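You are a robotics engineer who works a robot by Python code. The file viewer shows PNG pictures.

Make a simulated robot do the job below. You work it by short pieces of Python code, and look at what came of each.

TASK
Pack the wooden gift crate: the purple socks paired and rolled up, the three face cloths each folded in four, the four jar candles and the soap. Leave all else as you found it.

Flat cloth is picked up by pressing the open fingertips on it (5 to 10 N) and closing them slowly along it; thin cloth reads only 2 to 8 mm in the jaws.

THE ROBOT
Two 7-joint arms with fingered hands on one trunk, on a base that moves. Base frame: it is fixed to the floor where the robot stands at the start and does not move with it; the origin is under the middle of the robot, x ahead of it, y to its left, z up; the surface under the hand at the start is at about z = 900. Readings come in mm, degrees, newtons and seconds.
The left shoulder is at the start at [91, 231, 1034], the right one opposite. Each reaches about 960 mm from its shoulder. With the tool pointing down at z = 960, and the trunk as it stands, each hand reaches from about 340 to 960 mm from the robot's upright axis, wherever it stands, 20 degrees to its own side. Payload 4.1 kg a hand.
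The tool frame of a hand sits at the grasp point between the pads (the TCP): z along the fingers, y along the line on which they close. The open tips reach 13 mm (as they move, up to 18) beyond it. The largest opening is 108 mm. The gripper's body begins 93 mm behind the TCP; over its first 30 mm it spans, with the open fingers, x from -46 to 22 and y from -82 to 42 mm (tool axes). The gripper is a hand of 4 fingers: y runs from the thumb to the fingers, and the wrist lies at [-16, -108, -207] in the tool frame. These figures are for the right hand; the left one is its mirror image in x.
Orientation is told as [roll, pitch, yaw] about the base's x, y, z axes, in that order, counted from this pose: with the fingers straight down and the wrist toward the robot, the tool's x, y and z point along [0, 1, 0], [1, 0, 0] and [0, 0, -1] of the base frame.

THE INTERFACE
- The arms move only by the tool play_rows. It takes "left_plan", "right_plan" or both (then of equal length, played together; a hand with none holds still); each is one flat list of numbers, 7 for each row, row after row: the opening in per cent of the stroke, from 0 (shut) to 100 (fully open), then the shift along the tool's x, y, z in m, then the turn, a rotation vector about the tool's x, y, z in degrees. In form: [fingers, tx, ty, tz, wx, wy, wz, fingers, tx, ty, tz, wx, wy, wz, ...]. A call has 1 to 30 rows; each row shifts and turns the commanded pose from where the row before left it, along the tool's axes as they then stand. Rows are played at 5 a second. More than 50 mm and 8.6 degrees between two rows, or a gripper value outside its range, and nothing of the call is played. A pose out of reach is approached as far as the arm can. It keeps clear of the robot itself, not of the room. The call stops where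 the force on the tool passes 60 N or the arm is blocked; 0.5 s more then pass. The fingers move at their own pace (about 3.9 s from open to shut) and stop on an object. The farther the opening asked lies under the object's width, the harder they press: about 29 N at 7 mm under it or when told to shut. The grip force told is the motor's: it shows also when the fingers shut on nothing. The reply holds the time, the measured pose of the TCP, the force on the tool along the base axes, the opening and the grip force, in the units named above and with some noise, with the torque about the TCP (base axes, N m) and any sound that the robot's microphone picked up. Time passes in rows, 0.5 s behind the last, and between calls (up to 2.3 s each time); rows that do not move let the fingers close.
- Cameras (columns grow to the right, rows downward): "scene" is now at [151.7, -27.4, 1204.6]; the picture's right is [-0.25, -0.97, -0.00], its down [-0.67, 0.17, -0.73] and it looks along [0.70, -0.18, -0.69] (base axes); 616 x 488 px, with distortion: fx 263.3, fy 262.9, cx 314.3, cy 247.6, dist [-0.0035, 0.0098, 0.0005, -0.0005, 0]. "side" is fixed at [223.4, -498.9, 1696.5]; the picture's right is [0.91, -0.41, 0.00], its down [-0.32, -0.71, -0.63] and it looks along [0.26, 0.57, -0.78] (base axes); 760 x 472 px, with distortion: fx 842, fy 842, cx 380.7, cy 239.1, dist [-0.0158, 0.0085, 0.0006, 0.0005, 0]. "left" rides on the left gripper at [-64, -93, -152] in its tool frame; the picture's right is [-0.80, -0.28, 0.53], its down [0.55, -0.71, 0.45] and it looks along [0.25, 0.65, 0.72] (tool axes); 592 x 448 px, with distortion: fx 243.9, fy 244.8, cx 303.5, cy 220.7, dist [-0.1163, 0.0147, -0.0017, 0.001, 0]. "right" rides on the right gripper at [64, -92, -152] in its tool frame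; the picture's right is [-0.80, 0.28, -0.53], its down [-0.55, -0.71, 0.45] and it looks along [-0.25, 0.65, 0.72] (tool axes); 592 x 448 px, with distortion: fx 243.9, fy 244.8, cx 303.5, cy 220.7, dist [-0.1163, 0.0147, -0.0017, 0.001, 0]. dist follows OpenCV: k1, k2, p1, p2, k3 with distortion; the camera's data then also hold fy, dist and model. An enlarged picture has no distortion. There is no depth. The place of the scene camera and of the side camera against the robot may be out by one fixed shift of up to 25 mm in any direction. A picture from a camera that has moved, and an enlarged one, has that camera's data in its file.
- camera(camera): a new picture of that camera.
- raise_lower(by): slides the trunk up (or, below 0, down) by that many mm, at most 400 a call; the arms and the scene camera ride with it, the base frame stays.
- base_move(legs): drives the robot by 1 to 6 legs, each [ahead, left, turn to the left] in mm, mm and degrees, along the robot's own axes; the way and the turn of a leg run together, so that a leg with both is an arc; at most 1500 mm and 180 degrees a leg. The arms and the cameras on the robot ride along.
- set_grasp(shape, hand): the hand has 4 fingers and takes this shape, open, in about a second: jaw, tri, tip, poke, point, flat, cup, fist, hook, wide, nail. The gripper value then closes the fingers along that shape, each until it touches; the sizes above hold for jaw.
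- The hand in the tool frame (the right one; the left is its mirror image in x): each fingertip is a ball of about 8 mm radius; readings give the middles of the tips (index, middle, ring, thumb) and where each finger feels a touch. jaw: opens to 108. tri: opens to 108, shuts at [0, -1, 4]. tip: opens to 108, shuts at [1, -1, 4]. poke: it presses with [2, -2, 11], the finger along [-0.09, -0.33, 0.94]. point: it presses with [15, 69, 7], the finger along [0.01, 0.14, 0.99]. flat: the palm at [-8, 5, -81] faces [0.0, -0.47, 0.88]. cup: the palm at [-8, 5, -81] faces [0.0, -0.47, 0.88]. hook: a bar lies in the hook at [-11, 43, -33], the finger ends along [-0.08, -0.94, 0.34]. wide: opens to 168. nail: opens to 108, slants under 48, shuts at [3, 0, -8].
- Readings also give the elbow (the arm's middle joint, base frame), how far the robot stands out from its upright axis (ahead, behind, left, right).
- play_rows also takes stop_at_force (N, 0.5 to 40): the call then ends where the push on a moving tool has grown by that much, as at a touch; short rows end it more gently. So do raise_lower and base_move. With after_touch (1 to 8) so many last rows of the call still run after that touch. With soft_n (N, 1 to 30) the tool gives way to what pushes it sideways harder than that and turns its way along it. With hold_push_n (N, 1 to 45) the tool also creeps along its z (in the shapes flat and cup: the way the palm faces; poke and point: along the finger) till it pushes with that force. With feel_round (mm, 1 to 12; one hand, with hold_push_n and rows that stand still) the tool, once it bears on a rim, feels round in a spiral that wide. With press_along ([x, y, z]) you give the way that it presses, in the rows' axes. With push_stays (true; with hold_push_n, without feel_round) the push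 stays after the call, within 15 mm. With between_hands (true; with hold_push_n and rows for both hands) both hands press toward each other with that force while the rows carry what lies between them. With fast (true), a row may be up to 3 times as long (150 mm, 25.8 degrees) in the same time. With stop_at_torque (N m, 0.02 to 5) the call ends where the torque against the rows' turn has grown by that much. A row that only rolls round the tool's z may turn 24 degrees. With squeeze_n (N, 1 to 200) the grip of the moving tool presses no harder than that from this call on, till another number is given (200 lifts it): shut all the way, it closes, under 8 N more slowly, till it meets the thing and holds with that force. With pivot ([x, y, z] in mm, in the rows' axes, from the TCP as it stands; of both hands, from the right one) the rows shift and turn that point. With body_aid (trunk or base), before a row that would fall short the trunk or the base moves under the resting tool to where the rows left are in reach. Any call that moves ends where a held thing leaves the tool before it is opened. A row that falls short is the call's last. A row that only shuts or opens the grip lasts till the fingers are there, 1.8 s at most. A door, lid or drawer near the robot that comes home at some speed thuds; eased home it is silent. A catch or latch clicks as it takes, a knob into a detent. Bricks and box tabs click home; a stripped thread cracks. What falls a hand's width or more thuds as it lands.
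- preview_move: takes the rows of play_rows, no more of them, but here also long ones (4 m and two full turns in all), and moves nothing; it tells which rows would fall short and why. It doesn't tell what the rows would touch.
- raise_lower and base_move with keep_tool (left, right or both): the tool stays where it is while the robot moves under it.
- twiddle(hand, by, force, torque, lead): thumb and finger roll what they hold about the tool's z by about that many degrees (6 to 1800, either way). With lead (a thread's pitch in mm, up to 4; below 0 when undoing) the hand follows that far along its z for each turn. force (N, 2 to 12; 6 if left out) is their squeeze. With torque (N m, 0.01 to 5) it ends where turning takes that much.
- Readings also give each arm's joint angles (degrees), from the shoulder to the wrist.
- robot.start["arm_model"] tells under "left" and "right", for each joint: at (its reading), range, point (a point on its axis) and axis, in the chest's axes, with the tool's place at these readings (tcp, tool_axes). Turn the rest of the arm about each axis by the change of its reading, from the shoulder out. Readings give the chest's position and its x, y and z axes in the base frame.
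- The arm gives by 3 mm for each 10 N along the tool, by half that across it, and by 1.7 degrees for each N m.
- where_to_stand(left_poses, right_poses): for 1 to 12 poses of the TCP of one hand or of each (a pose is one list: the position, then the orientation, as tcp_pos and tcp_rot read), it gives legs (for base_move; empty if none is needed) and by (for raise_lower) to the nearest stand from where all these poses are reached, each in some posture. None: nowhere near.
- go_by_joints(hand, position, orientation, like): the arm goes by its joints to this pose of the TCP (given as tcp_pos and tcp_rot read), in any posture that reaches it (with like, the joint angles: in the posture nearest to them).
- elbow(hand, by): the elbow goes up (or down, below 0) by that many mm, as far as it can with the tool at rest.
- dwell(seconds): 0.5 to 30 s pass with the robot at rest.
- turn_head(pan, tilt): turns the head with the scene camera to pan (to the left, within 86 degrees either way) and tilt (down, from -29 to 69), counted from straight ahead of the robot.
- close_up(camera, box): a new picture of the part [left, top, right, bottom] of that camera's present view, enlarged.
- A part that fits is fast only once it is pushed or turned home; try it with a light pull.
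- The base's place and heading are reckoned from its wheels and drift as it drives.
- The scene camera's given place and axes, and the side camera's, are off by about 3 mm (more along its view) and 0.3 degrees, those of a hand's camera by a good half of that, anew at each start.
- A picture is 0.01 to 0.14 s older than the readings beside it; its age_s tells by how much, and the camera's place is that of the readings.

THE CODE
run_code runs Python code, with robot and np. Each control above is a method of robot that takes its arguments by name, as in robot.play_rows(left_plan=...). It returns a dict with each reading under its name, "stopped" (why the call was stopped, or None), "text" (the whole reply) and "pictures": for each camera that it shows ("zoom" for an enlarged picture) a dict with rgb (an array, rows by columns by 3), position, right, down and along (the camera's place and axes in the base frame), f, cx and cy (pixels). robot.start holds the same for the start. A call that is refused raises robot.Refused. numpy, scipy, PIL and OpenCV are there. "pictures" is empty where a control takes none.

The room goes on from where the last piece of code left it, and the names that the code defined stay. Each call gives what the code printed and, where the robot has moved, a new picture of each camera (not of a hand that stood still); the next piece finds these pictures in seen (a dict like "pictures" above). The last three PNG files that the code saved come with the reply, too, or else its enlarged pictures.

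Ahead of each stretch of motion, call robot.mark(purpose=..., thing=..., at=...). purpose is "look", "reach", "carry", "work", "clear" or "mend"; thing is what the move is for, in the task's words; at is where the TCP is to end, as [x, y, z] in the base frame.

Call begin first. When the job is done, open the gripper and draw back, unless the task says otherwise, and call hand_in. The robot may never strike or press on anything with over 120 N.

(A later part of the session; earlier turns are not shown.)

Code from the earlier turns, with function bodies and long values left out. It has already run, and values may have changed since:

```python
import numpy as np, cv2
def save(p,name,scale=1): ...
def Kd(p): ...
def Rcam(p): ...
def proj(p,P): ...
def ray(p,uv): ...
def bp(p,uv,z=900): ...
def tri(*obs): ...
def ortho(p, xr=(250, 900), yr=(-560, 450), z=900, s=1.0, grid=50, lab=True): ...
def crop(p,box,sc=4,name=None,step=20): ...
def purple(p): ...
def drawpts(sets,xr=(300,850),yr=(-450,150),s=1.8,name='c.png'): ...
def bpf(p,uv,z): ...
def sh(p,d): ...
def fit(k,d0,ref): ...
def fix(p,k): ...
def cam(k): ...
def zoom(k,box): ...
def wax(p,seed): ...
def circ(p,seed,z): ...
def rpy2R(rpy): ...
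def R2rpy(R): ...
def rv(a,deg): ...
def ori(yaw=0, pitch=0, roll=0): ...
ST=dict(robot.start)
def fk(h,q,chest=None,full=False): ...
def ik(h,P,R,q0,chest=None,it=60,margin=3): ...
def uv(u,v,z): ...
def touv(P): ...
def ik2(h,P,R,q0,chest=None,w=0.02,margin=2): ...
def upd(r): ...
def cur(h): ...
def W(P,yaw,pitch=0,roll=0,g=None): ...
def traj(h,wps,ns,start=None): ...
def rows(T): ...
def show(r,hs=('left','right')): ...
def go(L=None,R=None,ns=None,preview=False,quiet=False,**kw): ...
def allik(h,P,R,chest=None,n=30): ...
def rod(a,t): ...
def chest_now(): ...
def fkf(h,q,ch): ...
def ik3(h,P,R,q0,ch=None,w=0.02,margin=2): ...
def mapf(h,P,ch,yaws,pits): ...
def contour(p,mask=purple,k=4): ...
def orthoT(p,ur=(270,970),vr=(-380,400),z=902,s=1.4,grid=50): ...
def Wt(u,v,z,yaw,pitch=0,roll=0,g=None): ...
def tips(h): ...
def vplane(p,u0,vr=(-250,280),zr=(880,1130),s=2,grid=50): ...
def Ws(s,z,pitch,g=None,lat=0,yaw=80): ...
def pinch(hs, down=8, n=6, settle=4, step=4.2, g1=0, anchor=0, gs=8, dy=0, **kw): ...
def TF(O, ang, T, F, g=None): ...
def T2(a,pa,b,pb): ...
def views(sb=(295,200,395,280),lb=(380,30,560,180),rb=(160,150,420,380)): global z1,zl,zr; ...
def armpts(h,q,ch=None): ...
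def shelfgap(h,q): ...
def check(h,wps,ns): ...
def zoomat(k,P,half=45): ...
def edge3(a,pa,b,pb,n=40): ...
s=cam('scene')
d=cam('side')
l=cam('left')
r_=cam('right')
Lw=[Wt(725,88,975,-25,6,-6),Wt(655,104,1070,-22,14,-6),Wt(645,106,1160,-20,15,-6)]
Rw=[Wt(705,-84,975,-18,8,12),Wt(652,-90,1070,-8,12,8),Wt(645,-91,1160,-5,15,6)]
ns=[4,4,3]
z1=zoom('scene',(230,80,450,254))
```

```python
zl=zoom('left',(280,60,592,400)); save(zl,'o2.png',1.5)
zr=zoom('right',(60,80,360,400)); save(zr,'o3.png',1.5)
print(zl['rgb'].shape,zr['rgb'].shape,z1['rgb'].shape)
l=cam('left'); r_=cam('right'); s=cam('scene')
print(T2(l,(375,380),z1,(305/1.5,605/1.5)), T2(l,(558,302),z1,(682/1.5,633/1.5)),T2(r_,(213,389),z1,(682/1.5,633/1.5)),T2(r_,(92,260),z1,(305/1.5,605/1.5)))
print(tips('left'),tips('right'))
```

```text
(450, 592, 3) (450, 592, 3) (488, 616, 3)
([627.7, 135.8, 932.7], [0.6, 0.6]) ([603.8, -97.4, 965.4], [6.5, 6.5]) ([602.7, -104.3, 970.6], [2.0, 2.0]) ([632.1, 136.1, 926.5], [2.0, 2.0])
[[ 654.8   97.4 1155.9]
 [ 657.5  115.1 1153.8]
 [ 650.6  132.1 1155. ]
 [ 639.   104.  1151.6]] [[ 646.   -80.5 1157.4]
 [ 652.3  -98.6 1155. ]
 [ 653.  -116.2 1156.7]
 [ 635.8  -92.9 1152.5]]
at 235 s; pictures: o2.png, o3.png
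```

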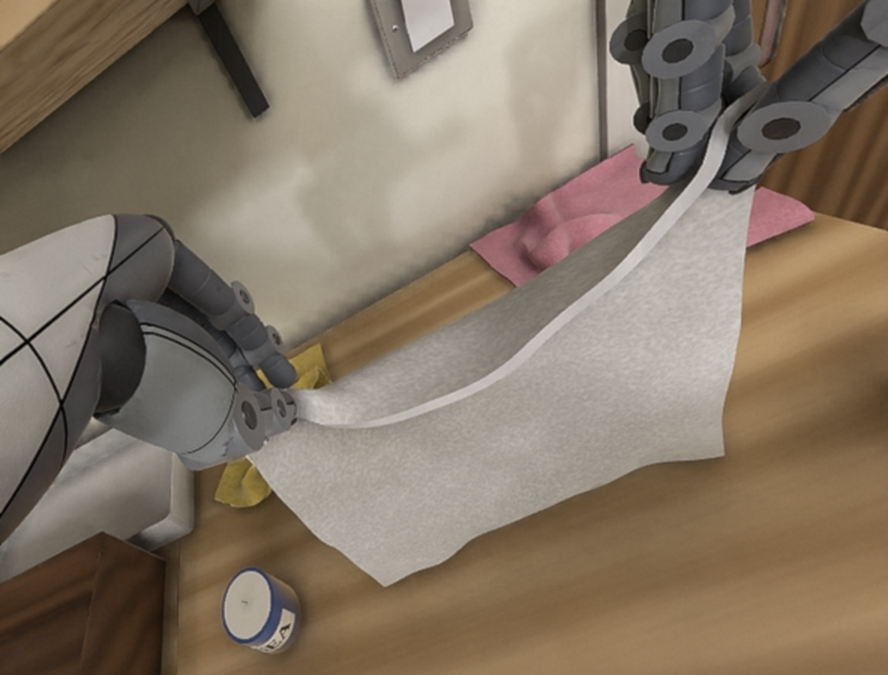

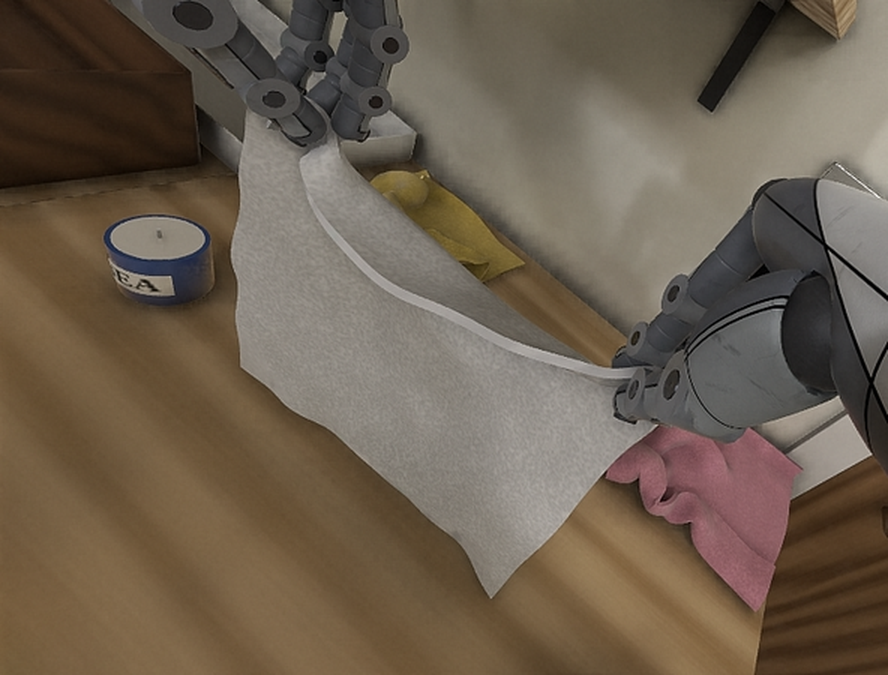

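```python
A=np.array([(305,420),(340,425),(385,423),(440,403),(505,368),(560,322),(620,268),(680,207),(715,155),(724,120),(745,97)])/1.5
B=np.array([(372,318),(385,335),(410,352),(460,365),(510,369),(560,358),(620,350),(670,338),(710,322),(738,310)])/1.5
E=edge3(zl,A[:-1],z1,B); print(E, np.linalg.norm(np.diff(E,axis=0),axis=1).sum())
# right side edge
A=np.array([(753,190),(745,260),(742,320),(733,370),(722,420),(724,455)])/1.5
B=np.array([(772,345),(755,390),(738,450),(722,510),(700,565),(686,600),(682,633)])/1.5
C=np.array([(655,425),(608,470),(585,497),(545,543),(520,565),(492,598)])/1.5
E2=edge3(zr,C,z1,B); print(E2, np.linalg.norm(np.diff(E2,axis=0),axis=1).sum())
z2=zoom('left',(490,70,592,170)); save(z2,'o1.png',1.3)
z3=zoom('right',(70,90,170,190)); save(z3,'o2.png',1.3)
z4=zoomat('side',ST['left_tcp_pos'],70); save(z4,'o3.png',1.2)
```

```text
[[ 6.2280e+02  9.3000e+01  1.1512e+03]
 [ 6.2190e+02  8.6700e+01  1.1434e+03]
 [ 6.1930e+02  7.8000e+01  1.1387e+03]
 [ 6.1500e+02  6.8400e+01  1.1375e+03]
 [ 6.1060e+02  5.8000e+01  1.1380e+03]
 [ 6.1040e+02  4.8100e+01  1.1368e+03]
 [ 6.1010e+02  3.8300e+01  1.1366e+03]
 [ 6.1010e+02  2.8500e+01  1.1364e+03]
 [ 6.0980e+02  1.8500e+01  1.1375e+03]
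 [ 6.0880e+02  9.2000e+00  1.1412e+03]
 [ 6.0880e+02  2.0000e-01  1.1452e+03]
 [ 6.1030e+02 -9.0000e+00  1.1472e+03]
 [ 6.1220e+02 -1.8500e+01  1.1484e+03]
 [ 6.1480e+02 -2.7700e+01  1.1487e+03]
 [ 6.1670e+02 -3.6900e+01  1.1503e+03]
 [ 6.1760e+02 -4.4900e+01  1.1529e+03]
 [ 6.1920e+02 -5.3400e+01  1.1554e+03]
 [ 6.2120e+02 -6.1700e+01  1.1583e+03]
 [ 6.2250e+02 -6.8600e+01  1.1619e+03]
 [ 6.2530e+02 -7.6600e+01  1.1651e+03]
 [ 6.3030e+02 -8.5100e+01  1.1675e+03]
 [ 6.3090e+02 -8.6900e+01  1.1715e+03]] 198.1346960379908
[[ 634.4 -107.4 1148.3]
 [ 635.5 -107.3 1139.5]
 [ 636.2 -107.2 1130.7]
 [ 633.1 -106.4 1126.2]
 [ 633.3 -106.5 1117.3]
 [ 633.2 -106.7 1108.4]
 [ 632.9 -107.  1099.3]
 [ 635.1 -108.  1088.1]
 [ 638.8 -109.3 1075.7]
 [ 639.1 -110.1 1065.3]
 [ 637.5 -110.4 1056.1]
 [ 635.8 -110.6 1046.8]
 [ 629.4 -109.3 1046.6]
 [ 627.5 -109.2 1037.4]
 [ 625.5 -108.7 1028.1]
 [ 623.5 -107.8 1018.9]
 [ 621.1 -106.7 1009.6]
 [ 618.7 -105.6 1000.1]
 [ 616.3 -104.8  990.5]
 [ 613.5 -105.   980.8]
 [ 610.7 -105.7  970.8]
 [ 608.8 -106.5  964.4]] 195.43014027483528
at 235 s; pictures: o1.png, o2.png, o3.png
```

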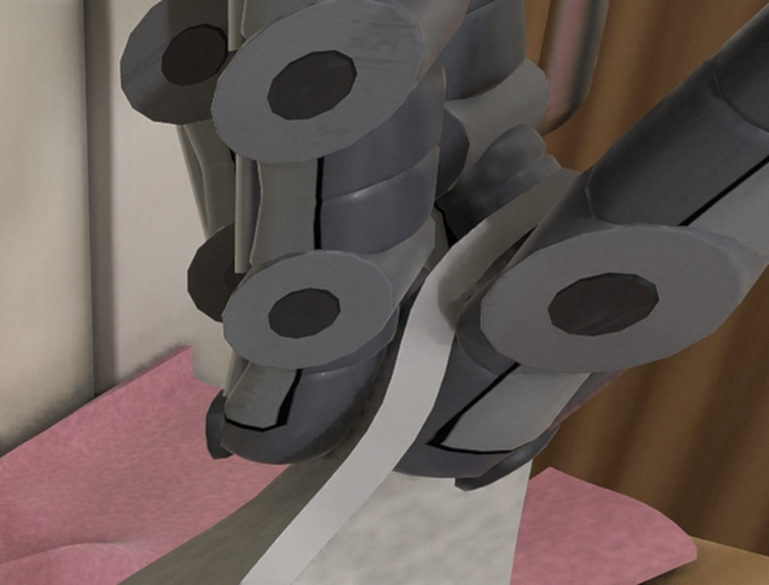

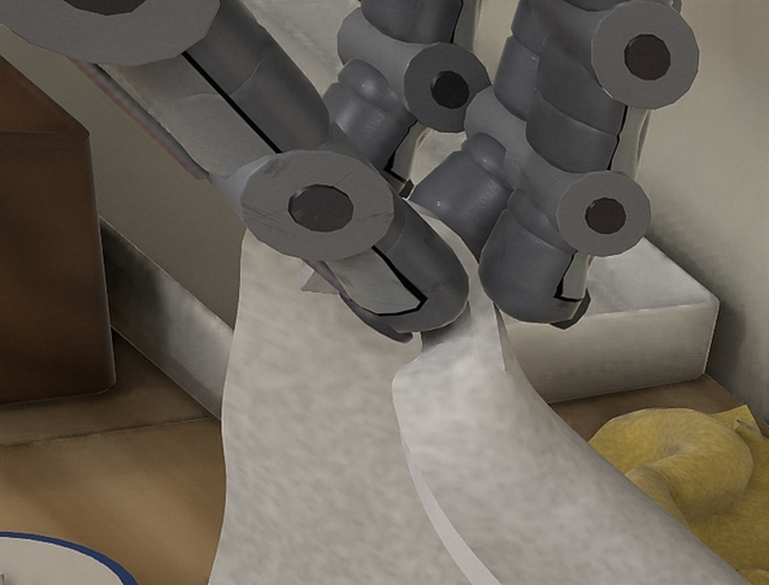

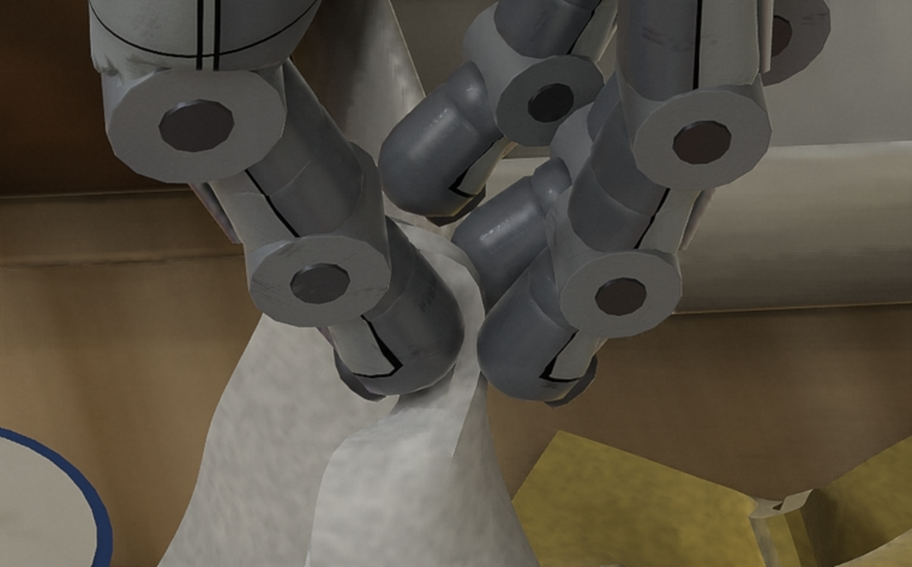

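```python
Lw=[Wt(595,107,1142,-20,12,-4),Wt(622,107,1108,-20,6,-4),Wt(690,107,1012,-20,0,-4)]
Rw=[Wt(600,-93,1108,-8,12,9),Wt(627,-93,1076,-8,6,9),Wt(692,-93,984,-10,0,9)]
ns=[4,3,6]
go(L=Lw,R=Rw,ns=ns,preview=True)
check('left',Lw,ns);check('right',Rw,ns)
robot.mark(purpose='work',thing='white face cloth',at=uv(690,107,1012).tolist())
r=go(L=Lw,R=Rw,ns=ns)
z1=zoom('scene',(250,130,450,290)); save(z1,'o1.png',1.5)
```

```text
left max step 26.1 max turn 2.4
right max step 24.9 max turn 2.3
every row is in reach
left fingertips at the last pose, as now bent (base frame): [[692.0, -147.0, 1008.0], [698.0, -130.0, 1007.0], [700.0, -112.0, 1010.0], [679.0, -135.0, 1010.0]]
right fingertips at the last pose, as now bent (base frame): [[623.0, -315.0, 981.0], [620.0, -333.0, 977.0], [614.0, -350.0, 979.0], [608.0, -321.0, 979.0]]
left shelf/wall gap [76, 100, 122, 104, 65, 25, 9, 9]
right shelf/wall gap [89, 113, 140, 128, 121, 115, 114, 114]
t 238.2 stopped: None
  left pos [685.0, -135.9, 1012.0] uv [690.2 106.6] rot [-4.0, -0.1, -20.1] F [-0.1, 0.6, 1.9] open 3.4 grip 9.6 q [  88   43  -92   82 -116   51 -110]
  right pos [618.1, -323.2, 983.6] uv [691.4 -92.3] rot [9.2, 0.0, -10.1] F [1.4, 1.8, -0.4] open 0.0 grip 10.3 q [ 64  51 -76 103  42 -55  76]
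  | left joints allow a turn about the tool's z of: [30.0, -110.0] | right joints allow a turn about the tool's z of: [150.0, -40.0]
at 238 s; pictures: scene, right, left, side, o1.png
```

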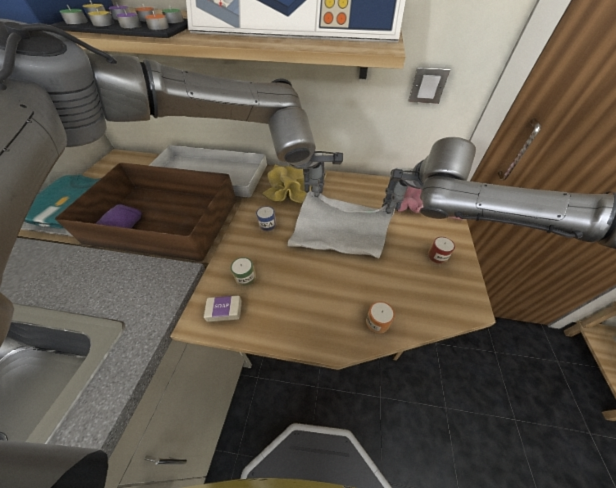

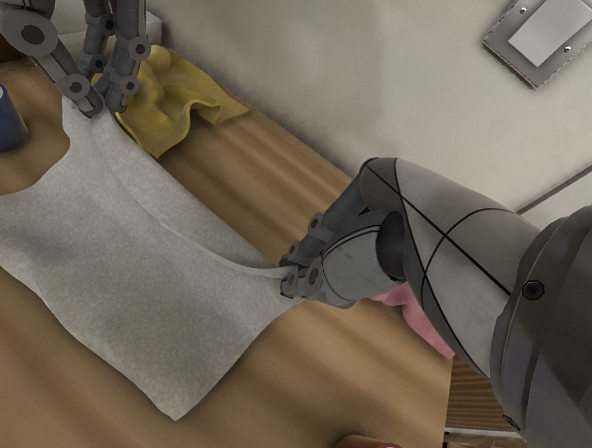

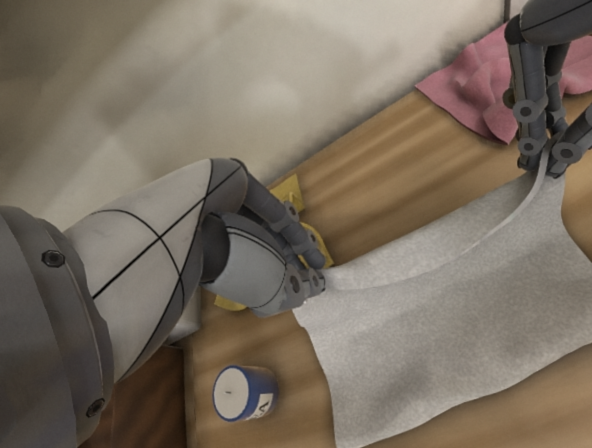

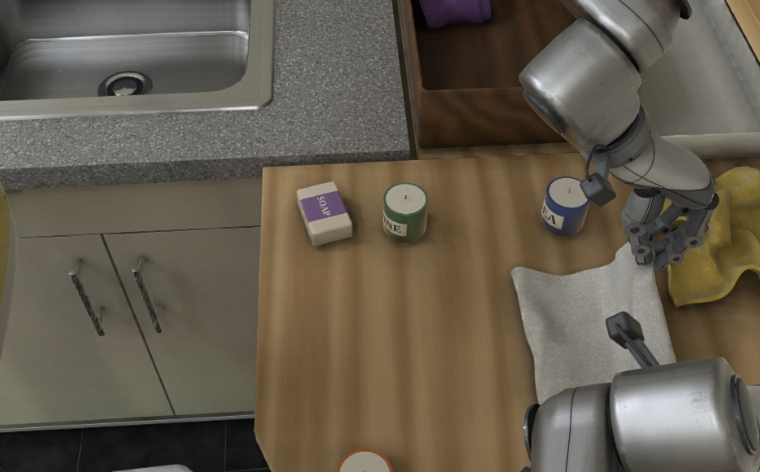

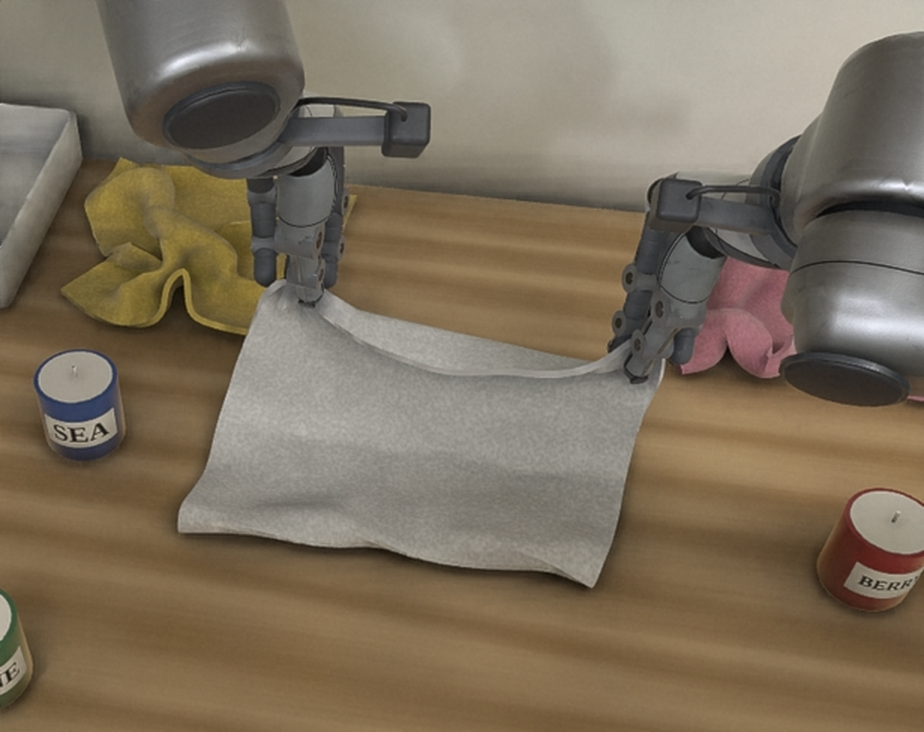

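```python
s=cam('scene'); d=cam('side'); l=cam('left'); r_=cam('right')
print('near-left',T2(z1,(178/1.5,532/1.5),d,(512,271)), touv(bp(z1,(178/1.5,532/1.5),903)))
print('near-right',T2(z1,(594/1.5,587/1.5),r_,(176,420)), touv(bp(z1,(594/1.5,587/1.5),903)))
z2=zoom('left',(490,90,592,200)); save(z2,'o1.png',1.3)
z3=zoom('right',(20,60,170,210)); save(z3,'o2.png',1.3)
z4=zoomat('side',np.array(ST['left_tcp_pos'])+[-30,0,-30],110); save(z4,'o3.png',1.2)
print(tips('left'),tips('right'))
```

```text
near-left ([569.3, 169.4, 907.5], [1.9, 1.9]) [[571.1 169.2 903. ]]
near-right ([565.7, -81.9, 905.8], [0.1, 0.1]) [[568.  -82.3 903. ]]
[[ 698.7   98.1 1009.1]
 [ 699.6  116.2 1006.5]
 [ 693.7  133.1 1010.6]
 [ 683.6  105.4 1009.8]] [[ 692.3  -82.2  981. ]
 [ 696.3 -100.7  977.3]
 [ 696.  -118.3  978.9]
 [ 680.2  -93.6  979.1]]
at 238 s; pictures: o1.png, o2.png, o3.png
```

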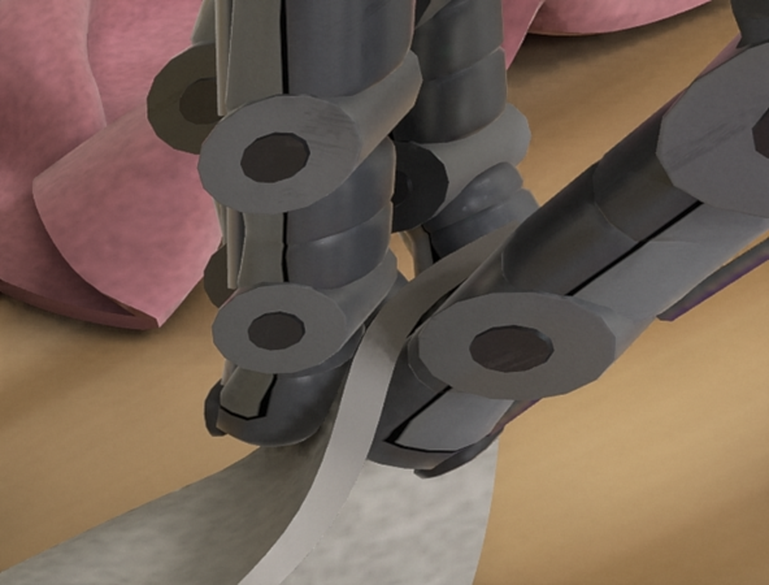

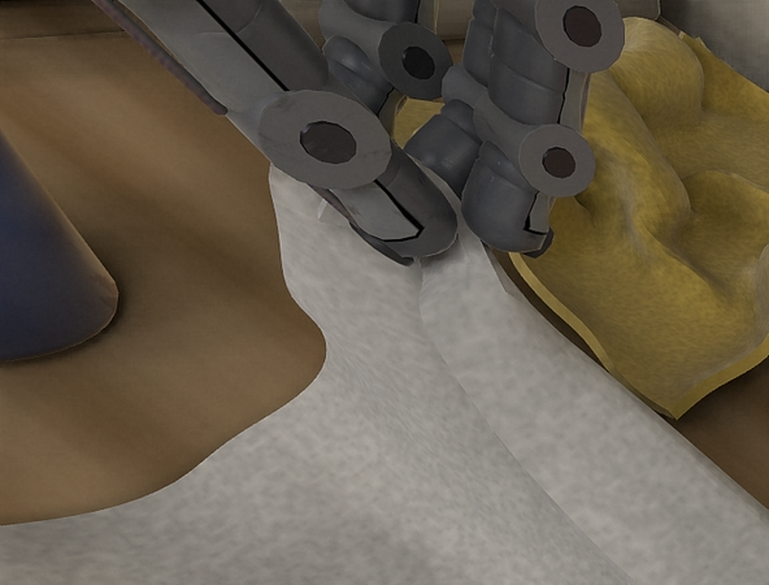

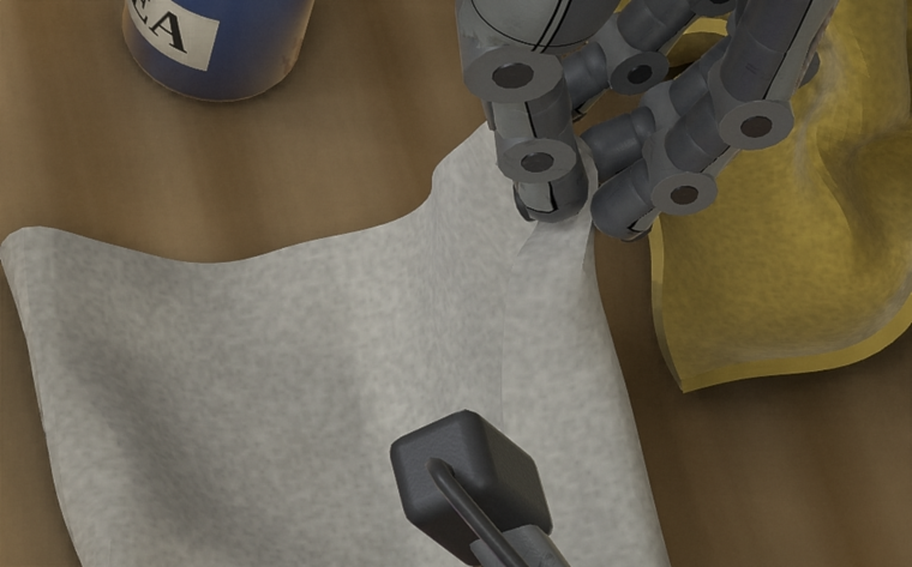

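```python
z2=zoom('scene',(280,215,400,275)); save(z2,'o1.png',2)
z3=zoom('left',(310,320,490,448)); save(z3,'o2.png',1.6)
z4=zoom('right',(100,300,280,440)); save(z4,'o3.png',1.6)
```

```text
at 238 s; pictures: o1.png, o2.png, o3.png
```

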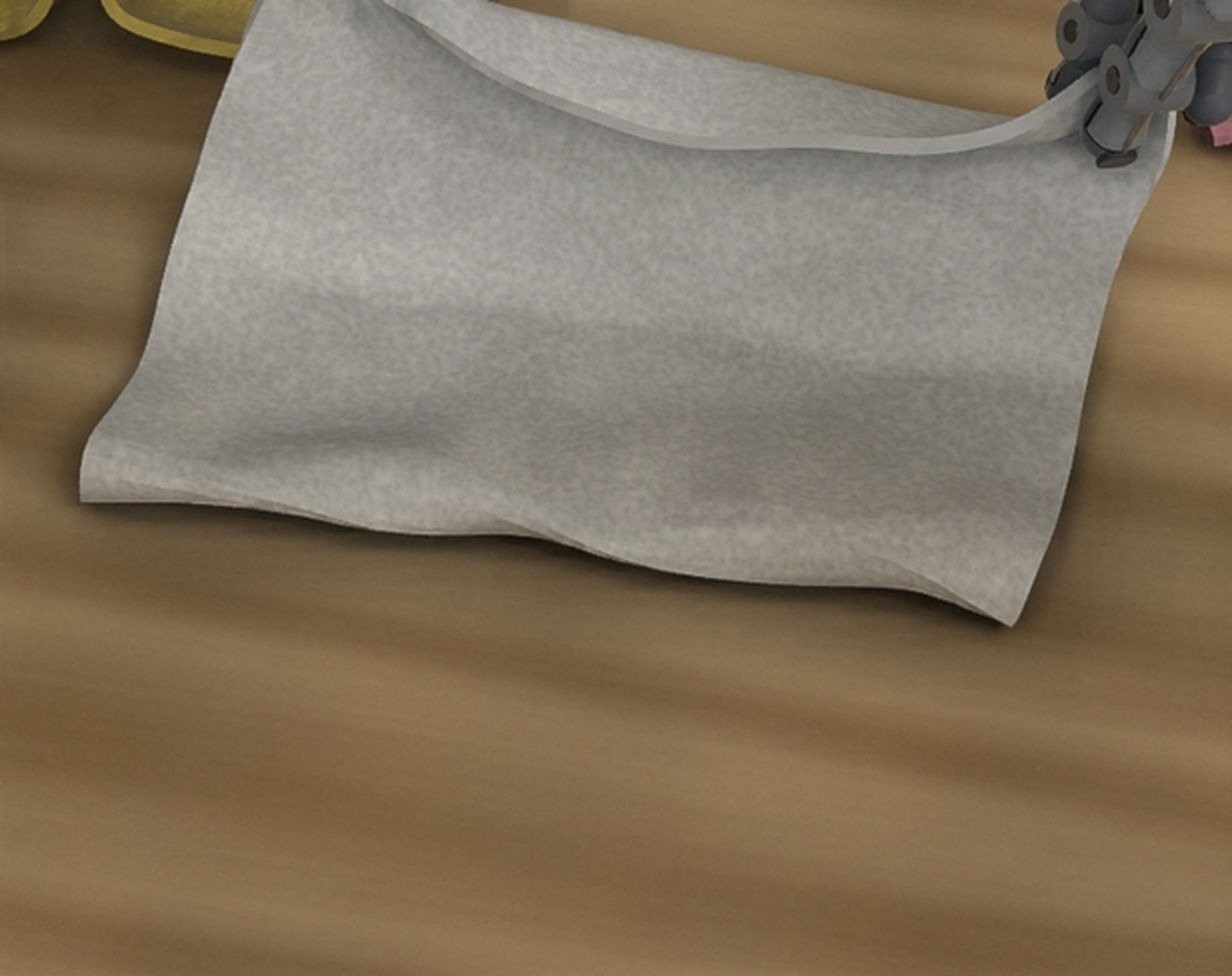

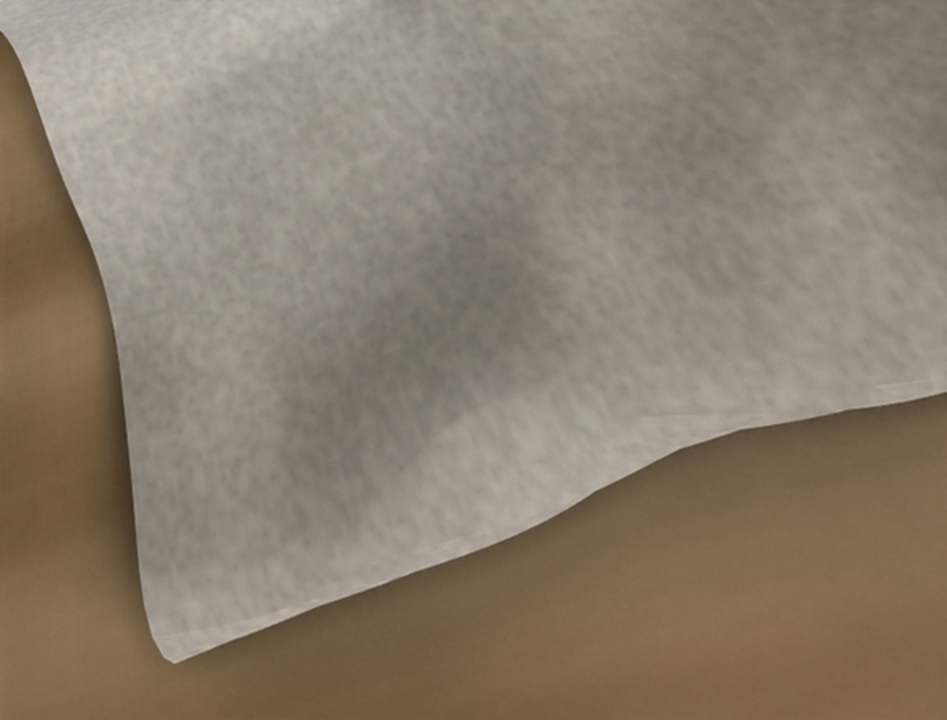

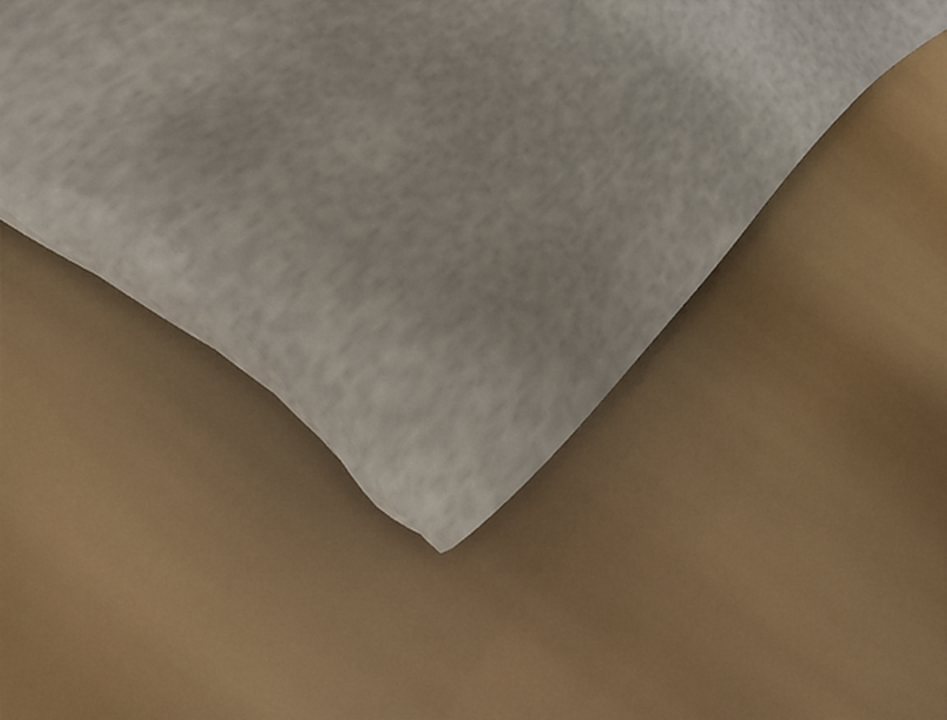

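```python
np.set_printoptions(suppress=True,precision=1)
za=zoom('side',(495,215,695,339)); crop(za,(0,0,za['rgb'].shape[1],za['rgb'].shape[0]),1.5,'o1.png',50)
zb=zoom('left',(250,260,420,448)); crop(zb,(0,0,zb['rgb'].shape[1],zb['rgb'].shape[0]),1.5,'o2.png',50)
zc=zoom('left',(480,120,592,370)); crop(zc,(0,0,zc['rgb'].shape[1],zc['rgb'].shape[0]),1.5,'o3.png',50)
```

```text
at 238 s; pictures: o1.png, o2.png, o3.png
```

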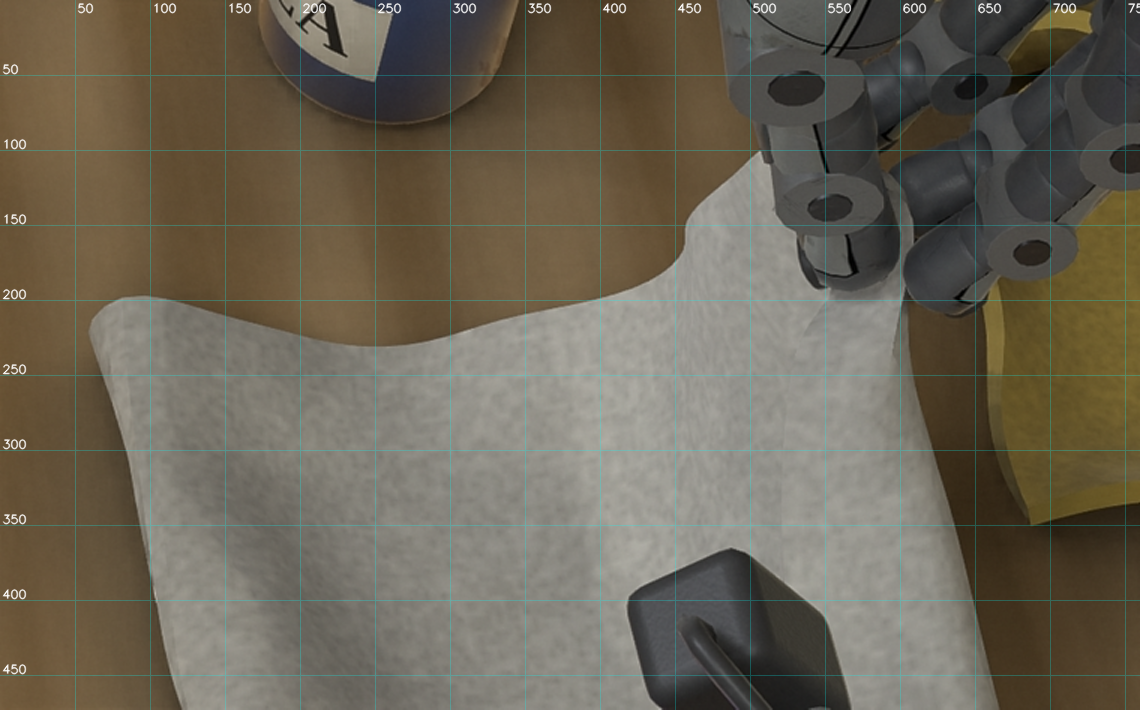

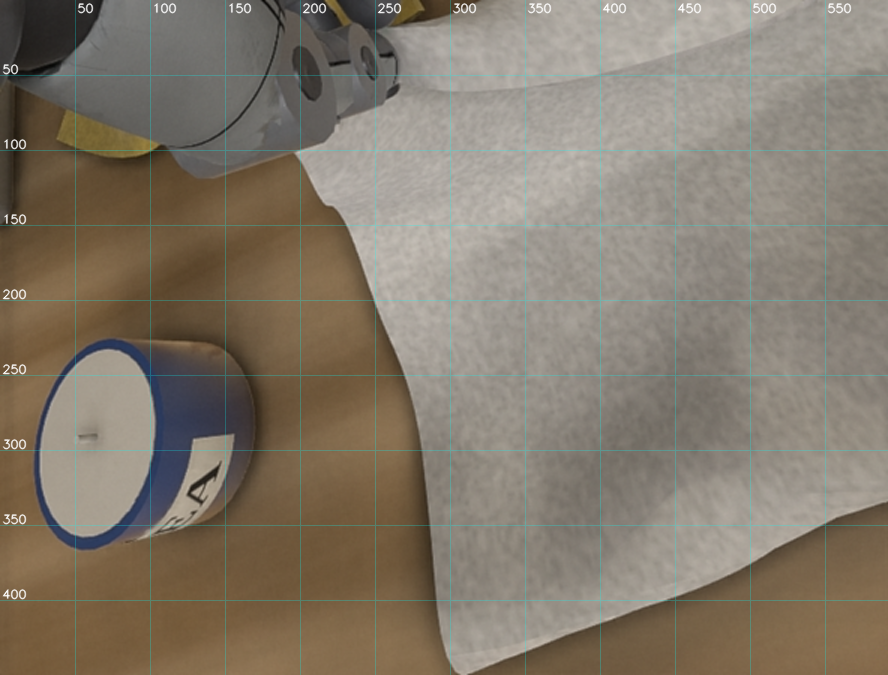

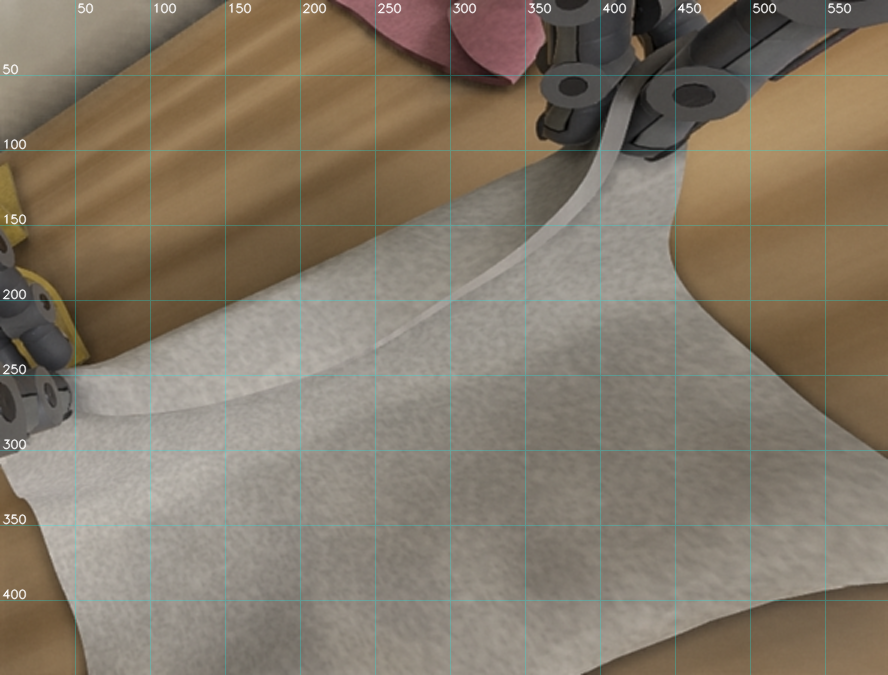

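```python
A=[(60,222),(75,200),(100,197),(160,213),(245,231),(330,212),(410,196),(445,180),(457,160),(462,143),(507,101)]
B=[(310,449),(297,437),(292,400),(285,320),(272,255),(250,200),(232,152),(224,139),(217,135),(212,127),(197,101)]
E=edge3(za,A,zb,B); print(E, np.linalg.norm(np.diff(E,axis=0),axis=1).sum())
zs=zoom('scene',(280,215,400,275))
S=np.array([(80,500),(82,455),(105,415),(140,365),(165,280),(190,190),(225,85),(255,0)])/2
E=edge3(za,A[:8],zs,S); print(E[::2], np.linalg.norm(np.diff(E,axis=0),axis=1).sum())
S=np.array([(1012,625),(1045,540),(1075,440),(1100,320),(1125,240),(1150,195),(1168,155)])/2
r_=cam('right'); crop(r_,(150,270,330,430),5,'o1.png',20)
C=[(177,420),(208,388),(240,355),(262,330),(280,315),(303,301)]
E=edge3(r_,C,zs,S); print(E, np.linalg.norm(np.diff(E,axis=0),axis=1).sum())
```

```text
[[567.1 167.  911.5]
 [571.4 170.  915.9]
 [576.7 167.  921. ]
 [582.  165.  922.4]
 [587.3 163.8 921.2]
 [592.5 163.8 917.8]
 [598.3 162.9 915.8]
 [604.2 162.3 913.3]
 [610.6 162.6 909.6]
 [617.8 162.8 906.4]
 [625.  163.1 904.3]
 [632.  161.8 906.9]
 [638.1 160.  912.2]
 [645.5 160.2 914.5]
 [652.5 160.2 916.5]
 [659.7 159.9 918.6]
 [666.5 159.  921.4]
 [673.1 158.2 925.5]
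 [677.7 156.4 933.2]
 [677.8 154.  946.8]
 [673.2 144.8 969.9]
 [672.2 138.7 986.1]
 [676.5 136.8 994.5]
 [676.5 136.8 994.5]] 196.65093755095498
[[568.8 168.7 906.7]
 [575.2 168.5 918.6]
 [587.1 165.9 918.8]
 [600.1 166.1 911.2]
 [612.6 164.2 906.9]
 [624.9 163.  904.6]
 [636.1 161.6 909. ]
 [647.  160.6 914.6]
 [658.4 159.9 917.9]
 [669.2 158.6 923.2]
 [677.  155.1 935.2]
 [672.3 145.7 954.9]
 [667.5 136.5 974. ]
 [662.6 127.5 992.6]] 200.139726765334
[[ 566.1  -81.7  905.1]
 [ 572.1  -83.3  907.8]
 [ 577.9  -84.7  910.6]
 [ 583.7  -86.2  907.5]
 [ 589.7  -87.7  904.2]
 [ 596.   -89.2  900.5]
 [ 602.5  -90.9  897.9]
 [ 609.3  -92.6  896.4]
 [ 616.2  -94.2  896.2]
 [ 623.4  -95.9  895.8]
 [ 630.7  -97.5  895.3]
 [ 638.6  -99.2  892.9]
 [ 646.1 -100.3  895.1]
 [ 653.6 -101.4  897.3]
 [ 661.1 -102.6  899.7]
 [ 659.9 -101.5  911. ]
 [ 659.9 -100.9  920.9]
 [ 661.  -100.8  929.3]
 [ 661.9 -100.8  938. ]
 [ 663.8 -101.3  945.4]
 [ 666.7 -102.4  951.5]
 [ 672.3 -105.   954.8]
 [ 676.3 -107.4  959.5]
 [ 678.3 -108.8  966.2]
 [ 675.9 -108.3  974.6]] 185.67139737867907
at 238 s; pictures: o1.png
```

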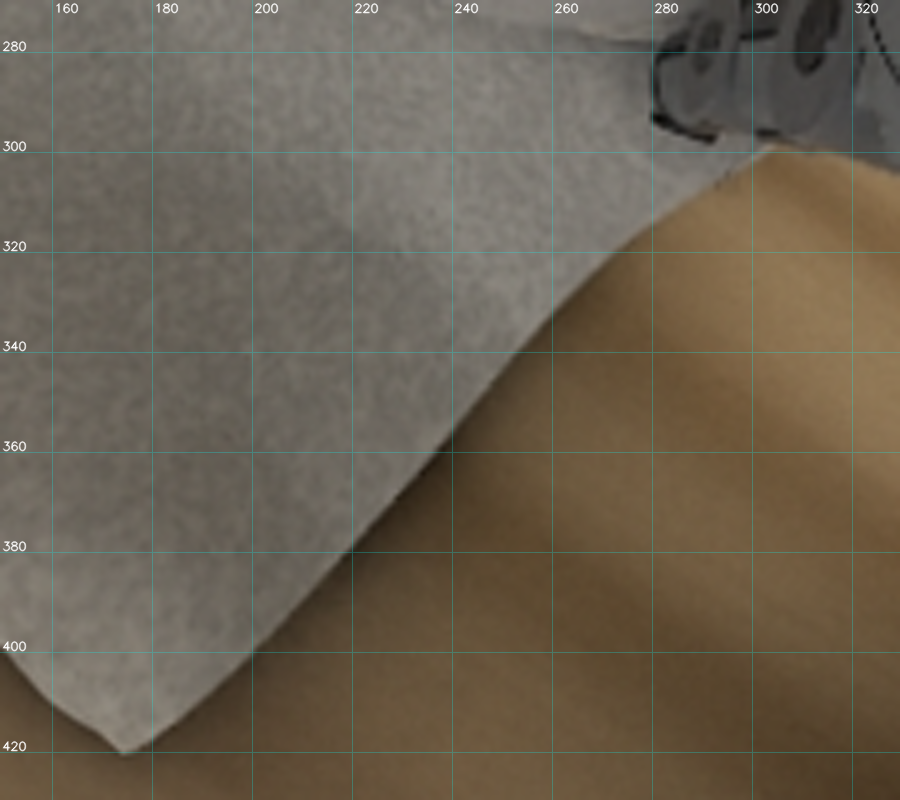

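```python
Lw=[Wt(652,117,1003,-20,10,-4),Wt(612,130,975,-20,20,-4),Wt(592,135,942,-20,25,-4)]
Rw=[Wt(656,-82,981,-12,10,9),Wt(617,-70,960,-15,20,7),Wt(598,-65,933,-17,25,6)]
ns=[3,3,3]
go(L=Lw,R=Rw,ns=ns,preview=True)
robot.mark(purpose='work',thing='white face cloth',at=uv(592,135,942).tolist())
r=go(L=Lw,R=Rw,ns=ns)
z1=zoom('scene',(270,170,410,280)); save(z1,'o1.png',1.7)
```

```text
left max step 18.3 max turn 4.0
right max step 16.8 max turn 4.2
every row is in reach
left fingertips at the last pose, as now bent (base frame): [[608.0, -87.0, 942.0], [617.0, -71.0, 942.0], [615.0, -52.0, 941.0], [598.0, -76.0, 936.0]]
right fingertips at the last pose, as now bent (base frame): [[547.0, -258.0, 931.0], [543.0, -277.0, 929.0], [534.0, -292.0, 930.0], [533.0, -264.0, 924.0]]
t 241.7 stopped: None
  left pos [601.1, -77.8, 943.2] uv [591.5 132.5] rot [-3.7, -24.9, -19.5] F [0.2, -0.4, 0.5] open 0.0 grip 10.2 q [ 112   11 -147  114 -164   69   -8]
  right pos [538.5, -266.7, 933.9] uv [597.2 -66.4] rot [6.2, -24.9, -17.0] F [0.7, 2.0, -0.2] open 0.0 grip 9.9 q [ 42  45 -78 115 -14 -72  99]
  | left joints allow a turn about the tool's z of: [0.0, -360.0] | right joints allow a turn about the tool's z of: [70.0, -360.0]
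at 242 s; pictures: scene, right, left, side, o1.png
```

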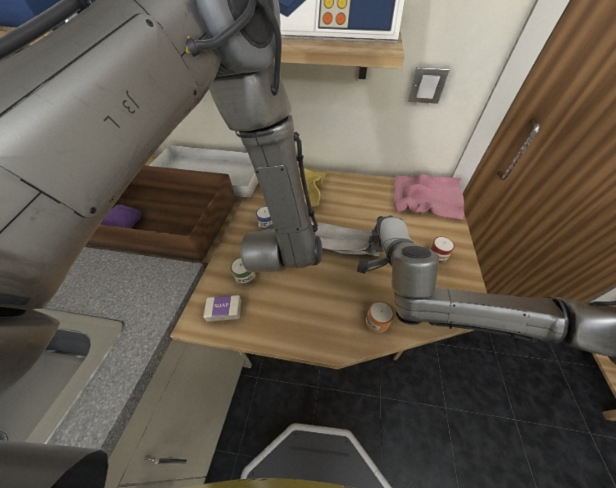

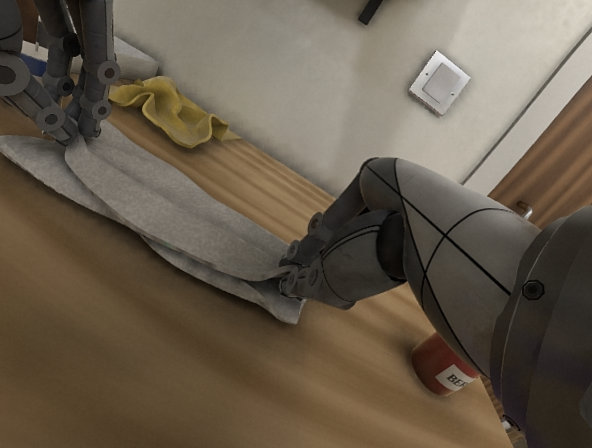

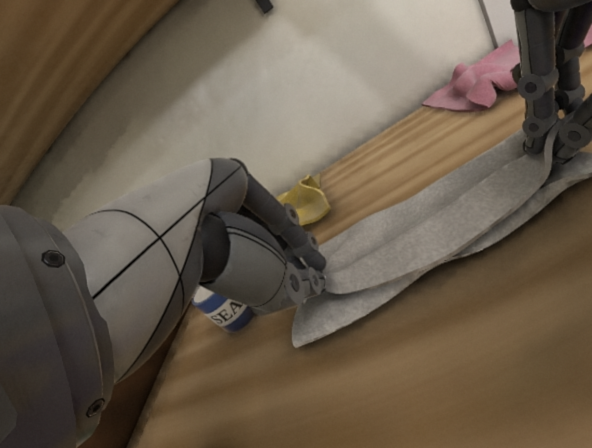

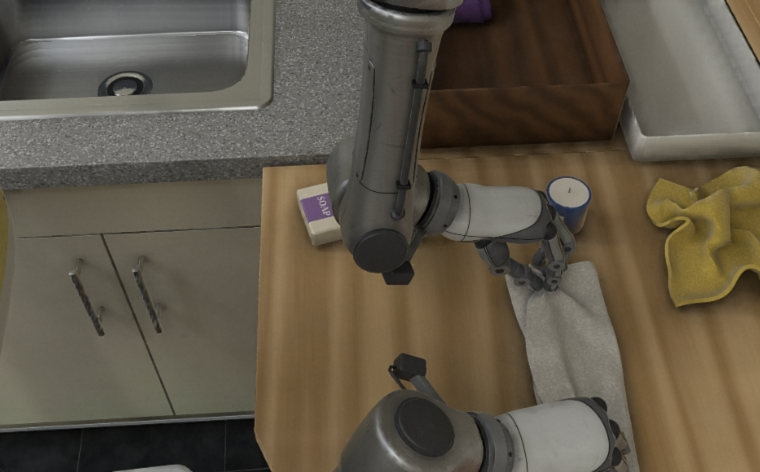

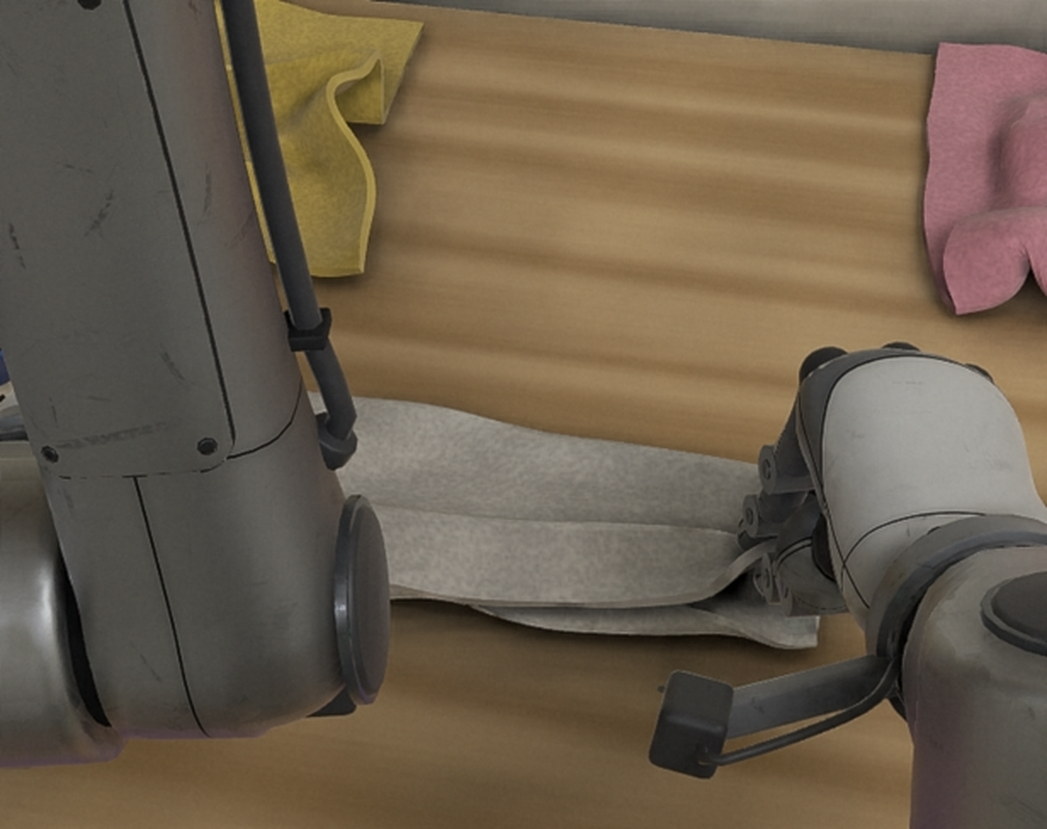

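```python
za=zoom('side',(470,230,690,472)); save(za,'o1.png',1.5)
zr=zoom('right',(0,90,200,260)); save(zr,'o2.png',1.5)
zl=zoom('left',(440,100,592,260)); save(zl,'o3.png',1.5)
d=cam('side')
for p in [(507,280),(593,263),(620,350),(635,460),(533,375)]:
    print(p,touv(bp(d,p,912)))
print(tips('left'),tips('right'),ST['left_elbow'],touv(ST['left_elbow']))
```

```text
(507, 280) [[561.6 156.1 912. ]]
(593, 263) [[663.9 172.5 912. ]]
(620, 350) [[665.5  56.3 912. ]]
(635, 460) [[648.8 -66.3 912. ]]
(533, 375) [[568.   33.6 912. ]]
[[599.5 124.1 943.1]
 [602.  141.8 941.4]
 [593.1 158.8 942. ]
 [585.5 130.5 937.7]] [[600.5 -56.6 932.3]
 [603.3 -75.6 930. ]
 [600.1 -92.9 931. ]
 [589.  -66.5 925.1]] [447.0, 15.0, 1422.0] [ 414.9  167.  1422. ]
at 242 s; pictures: o1.png, o2.png, o3.png
```

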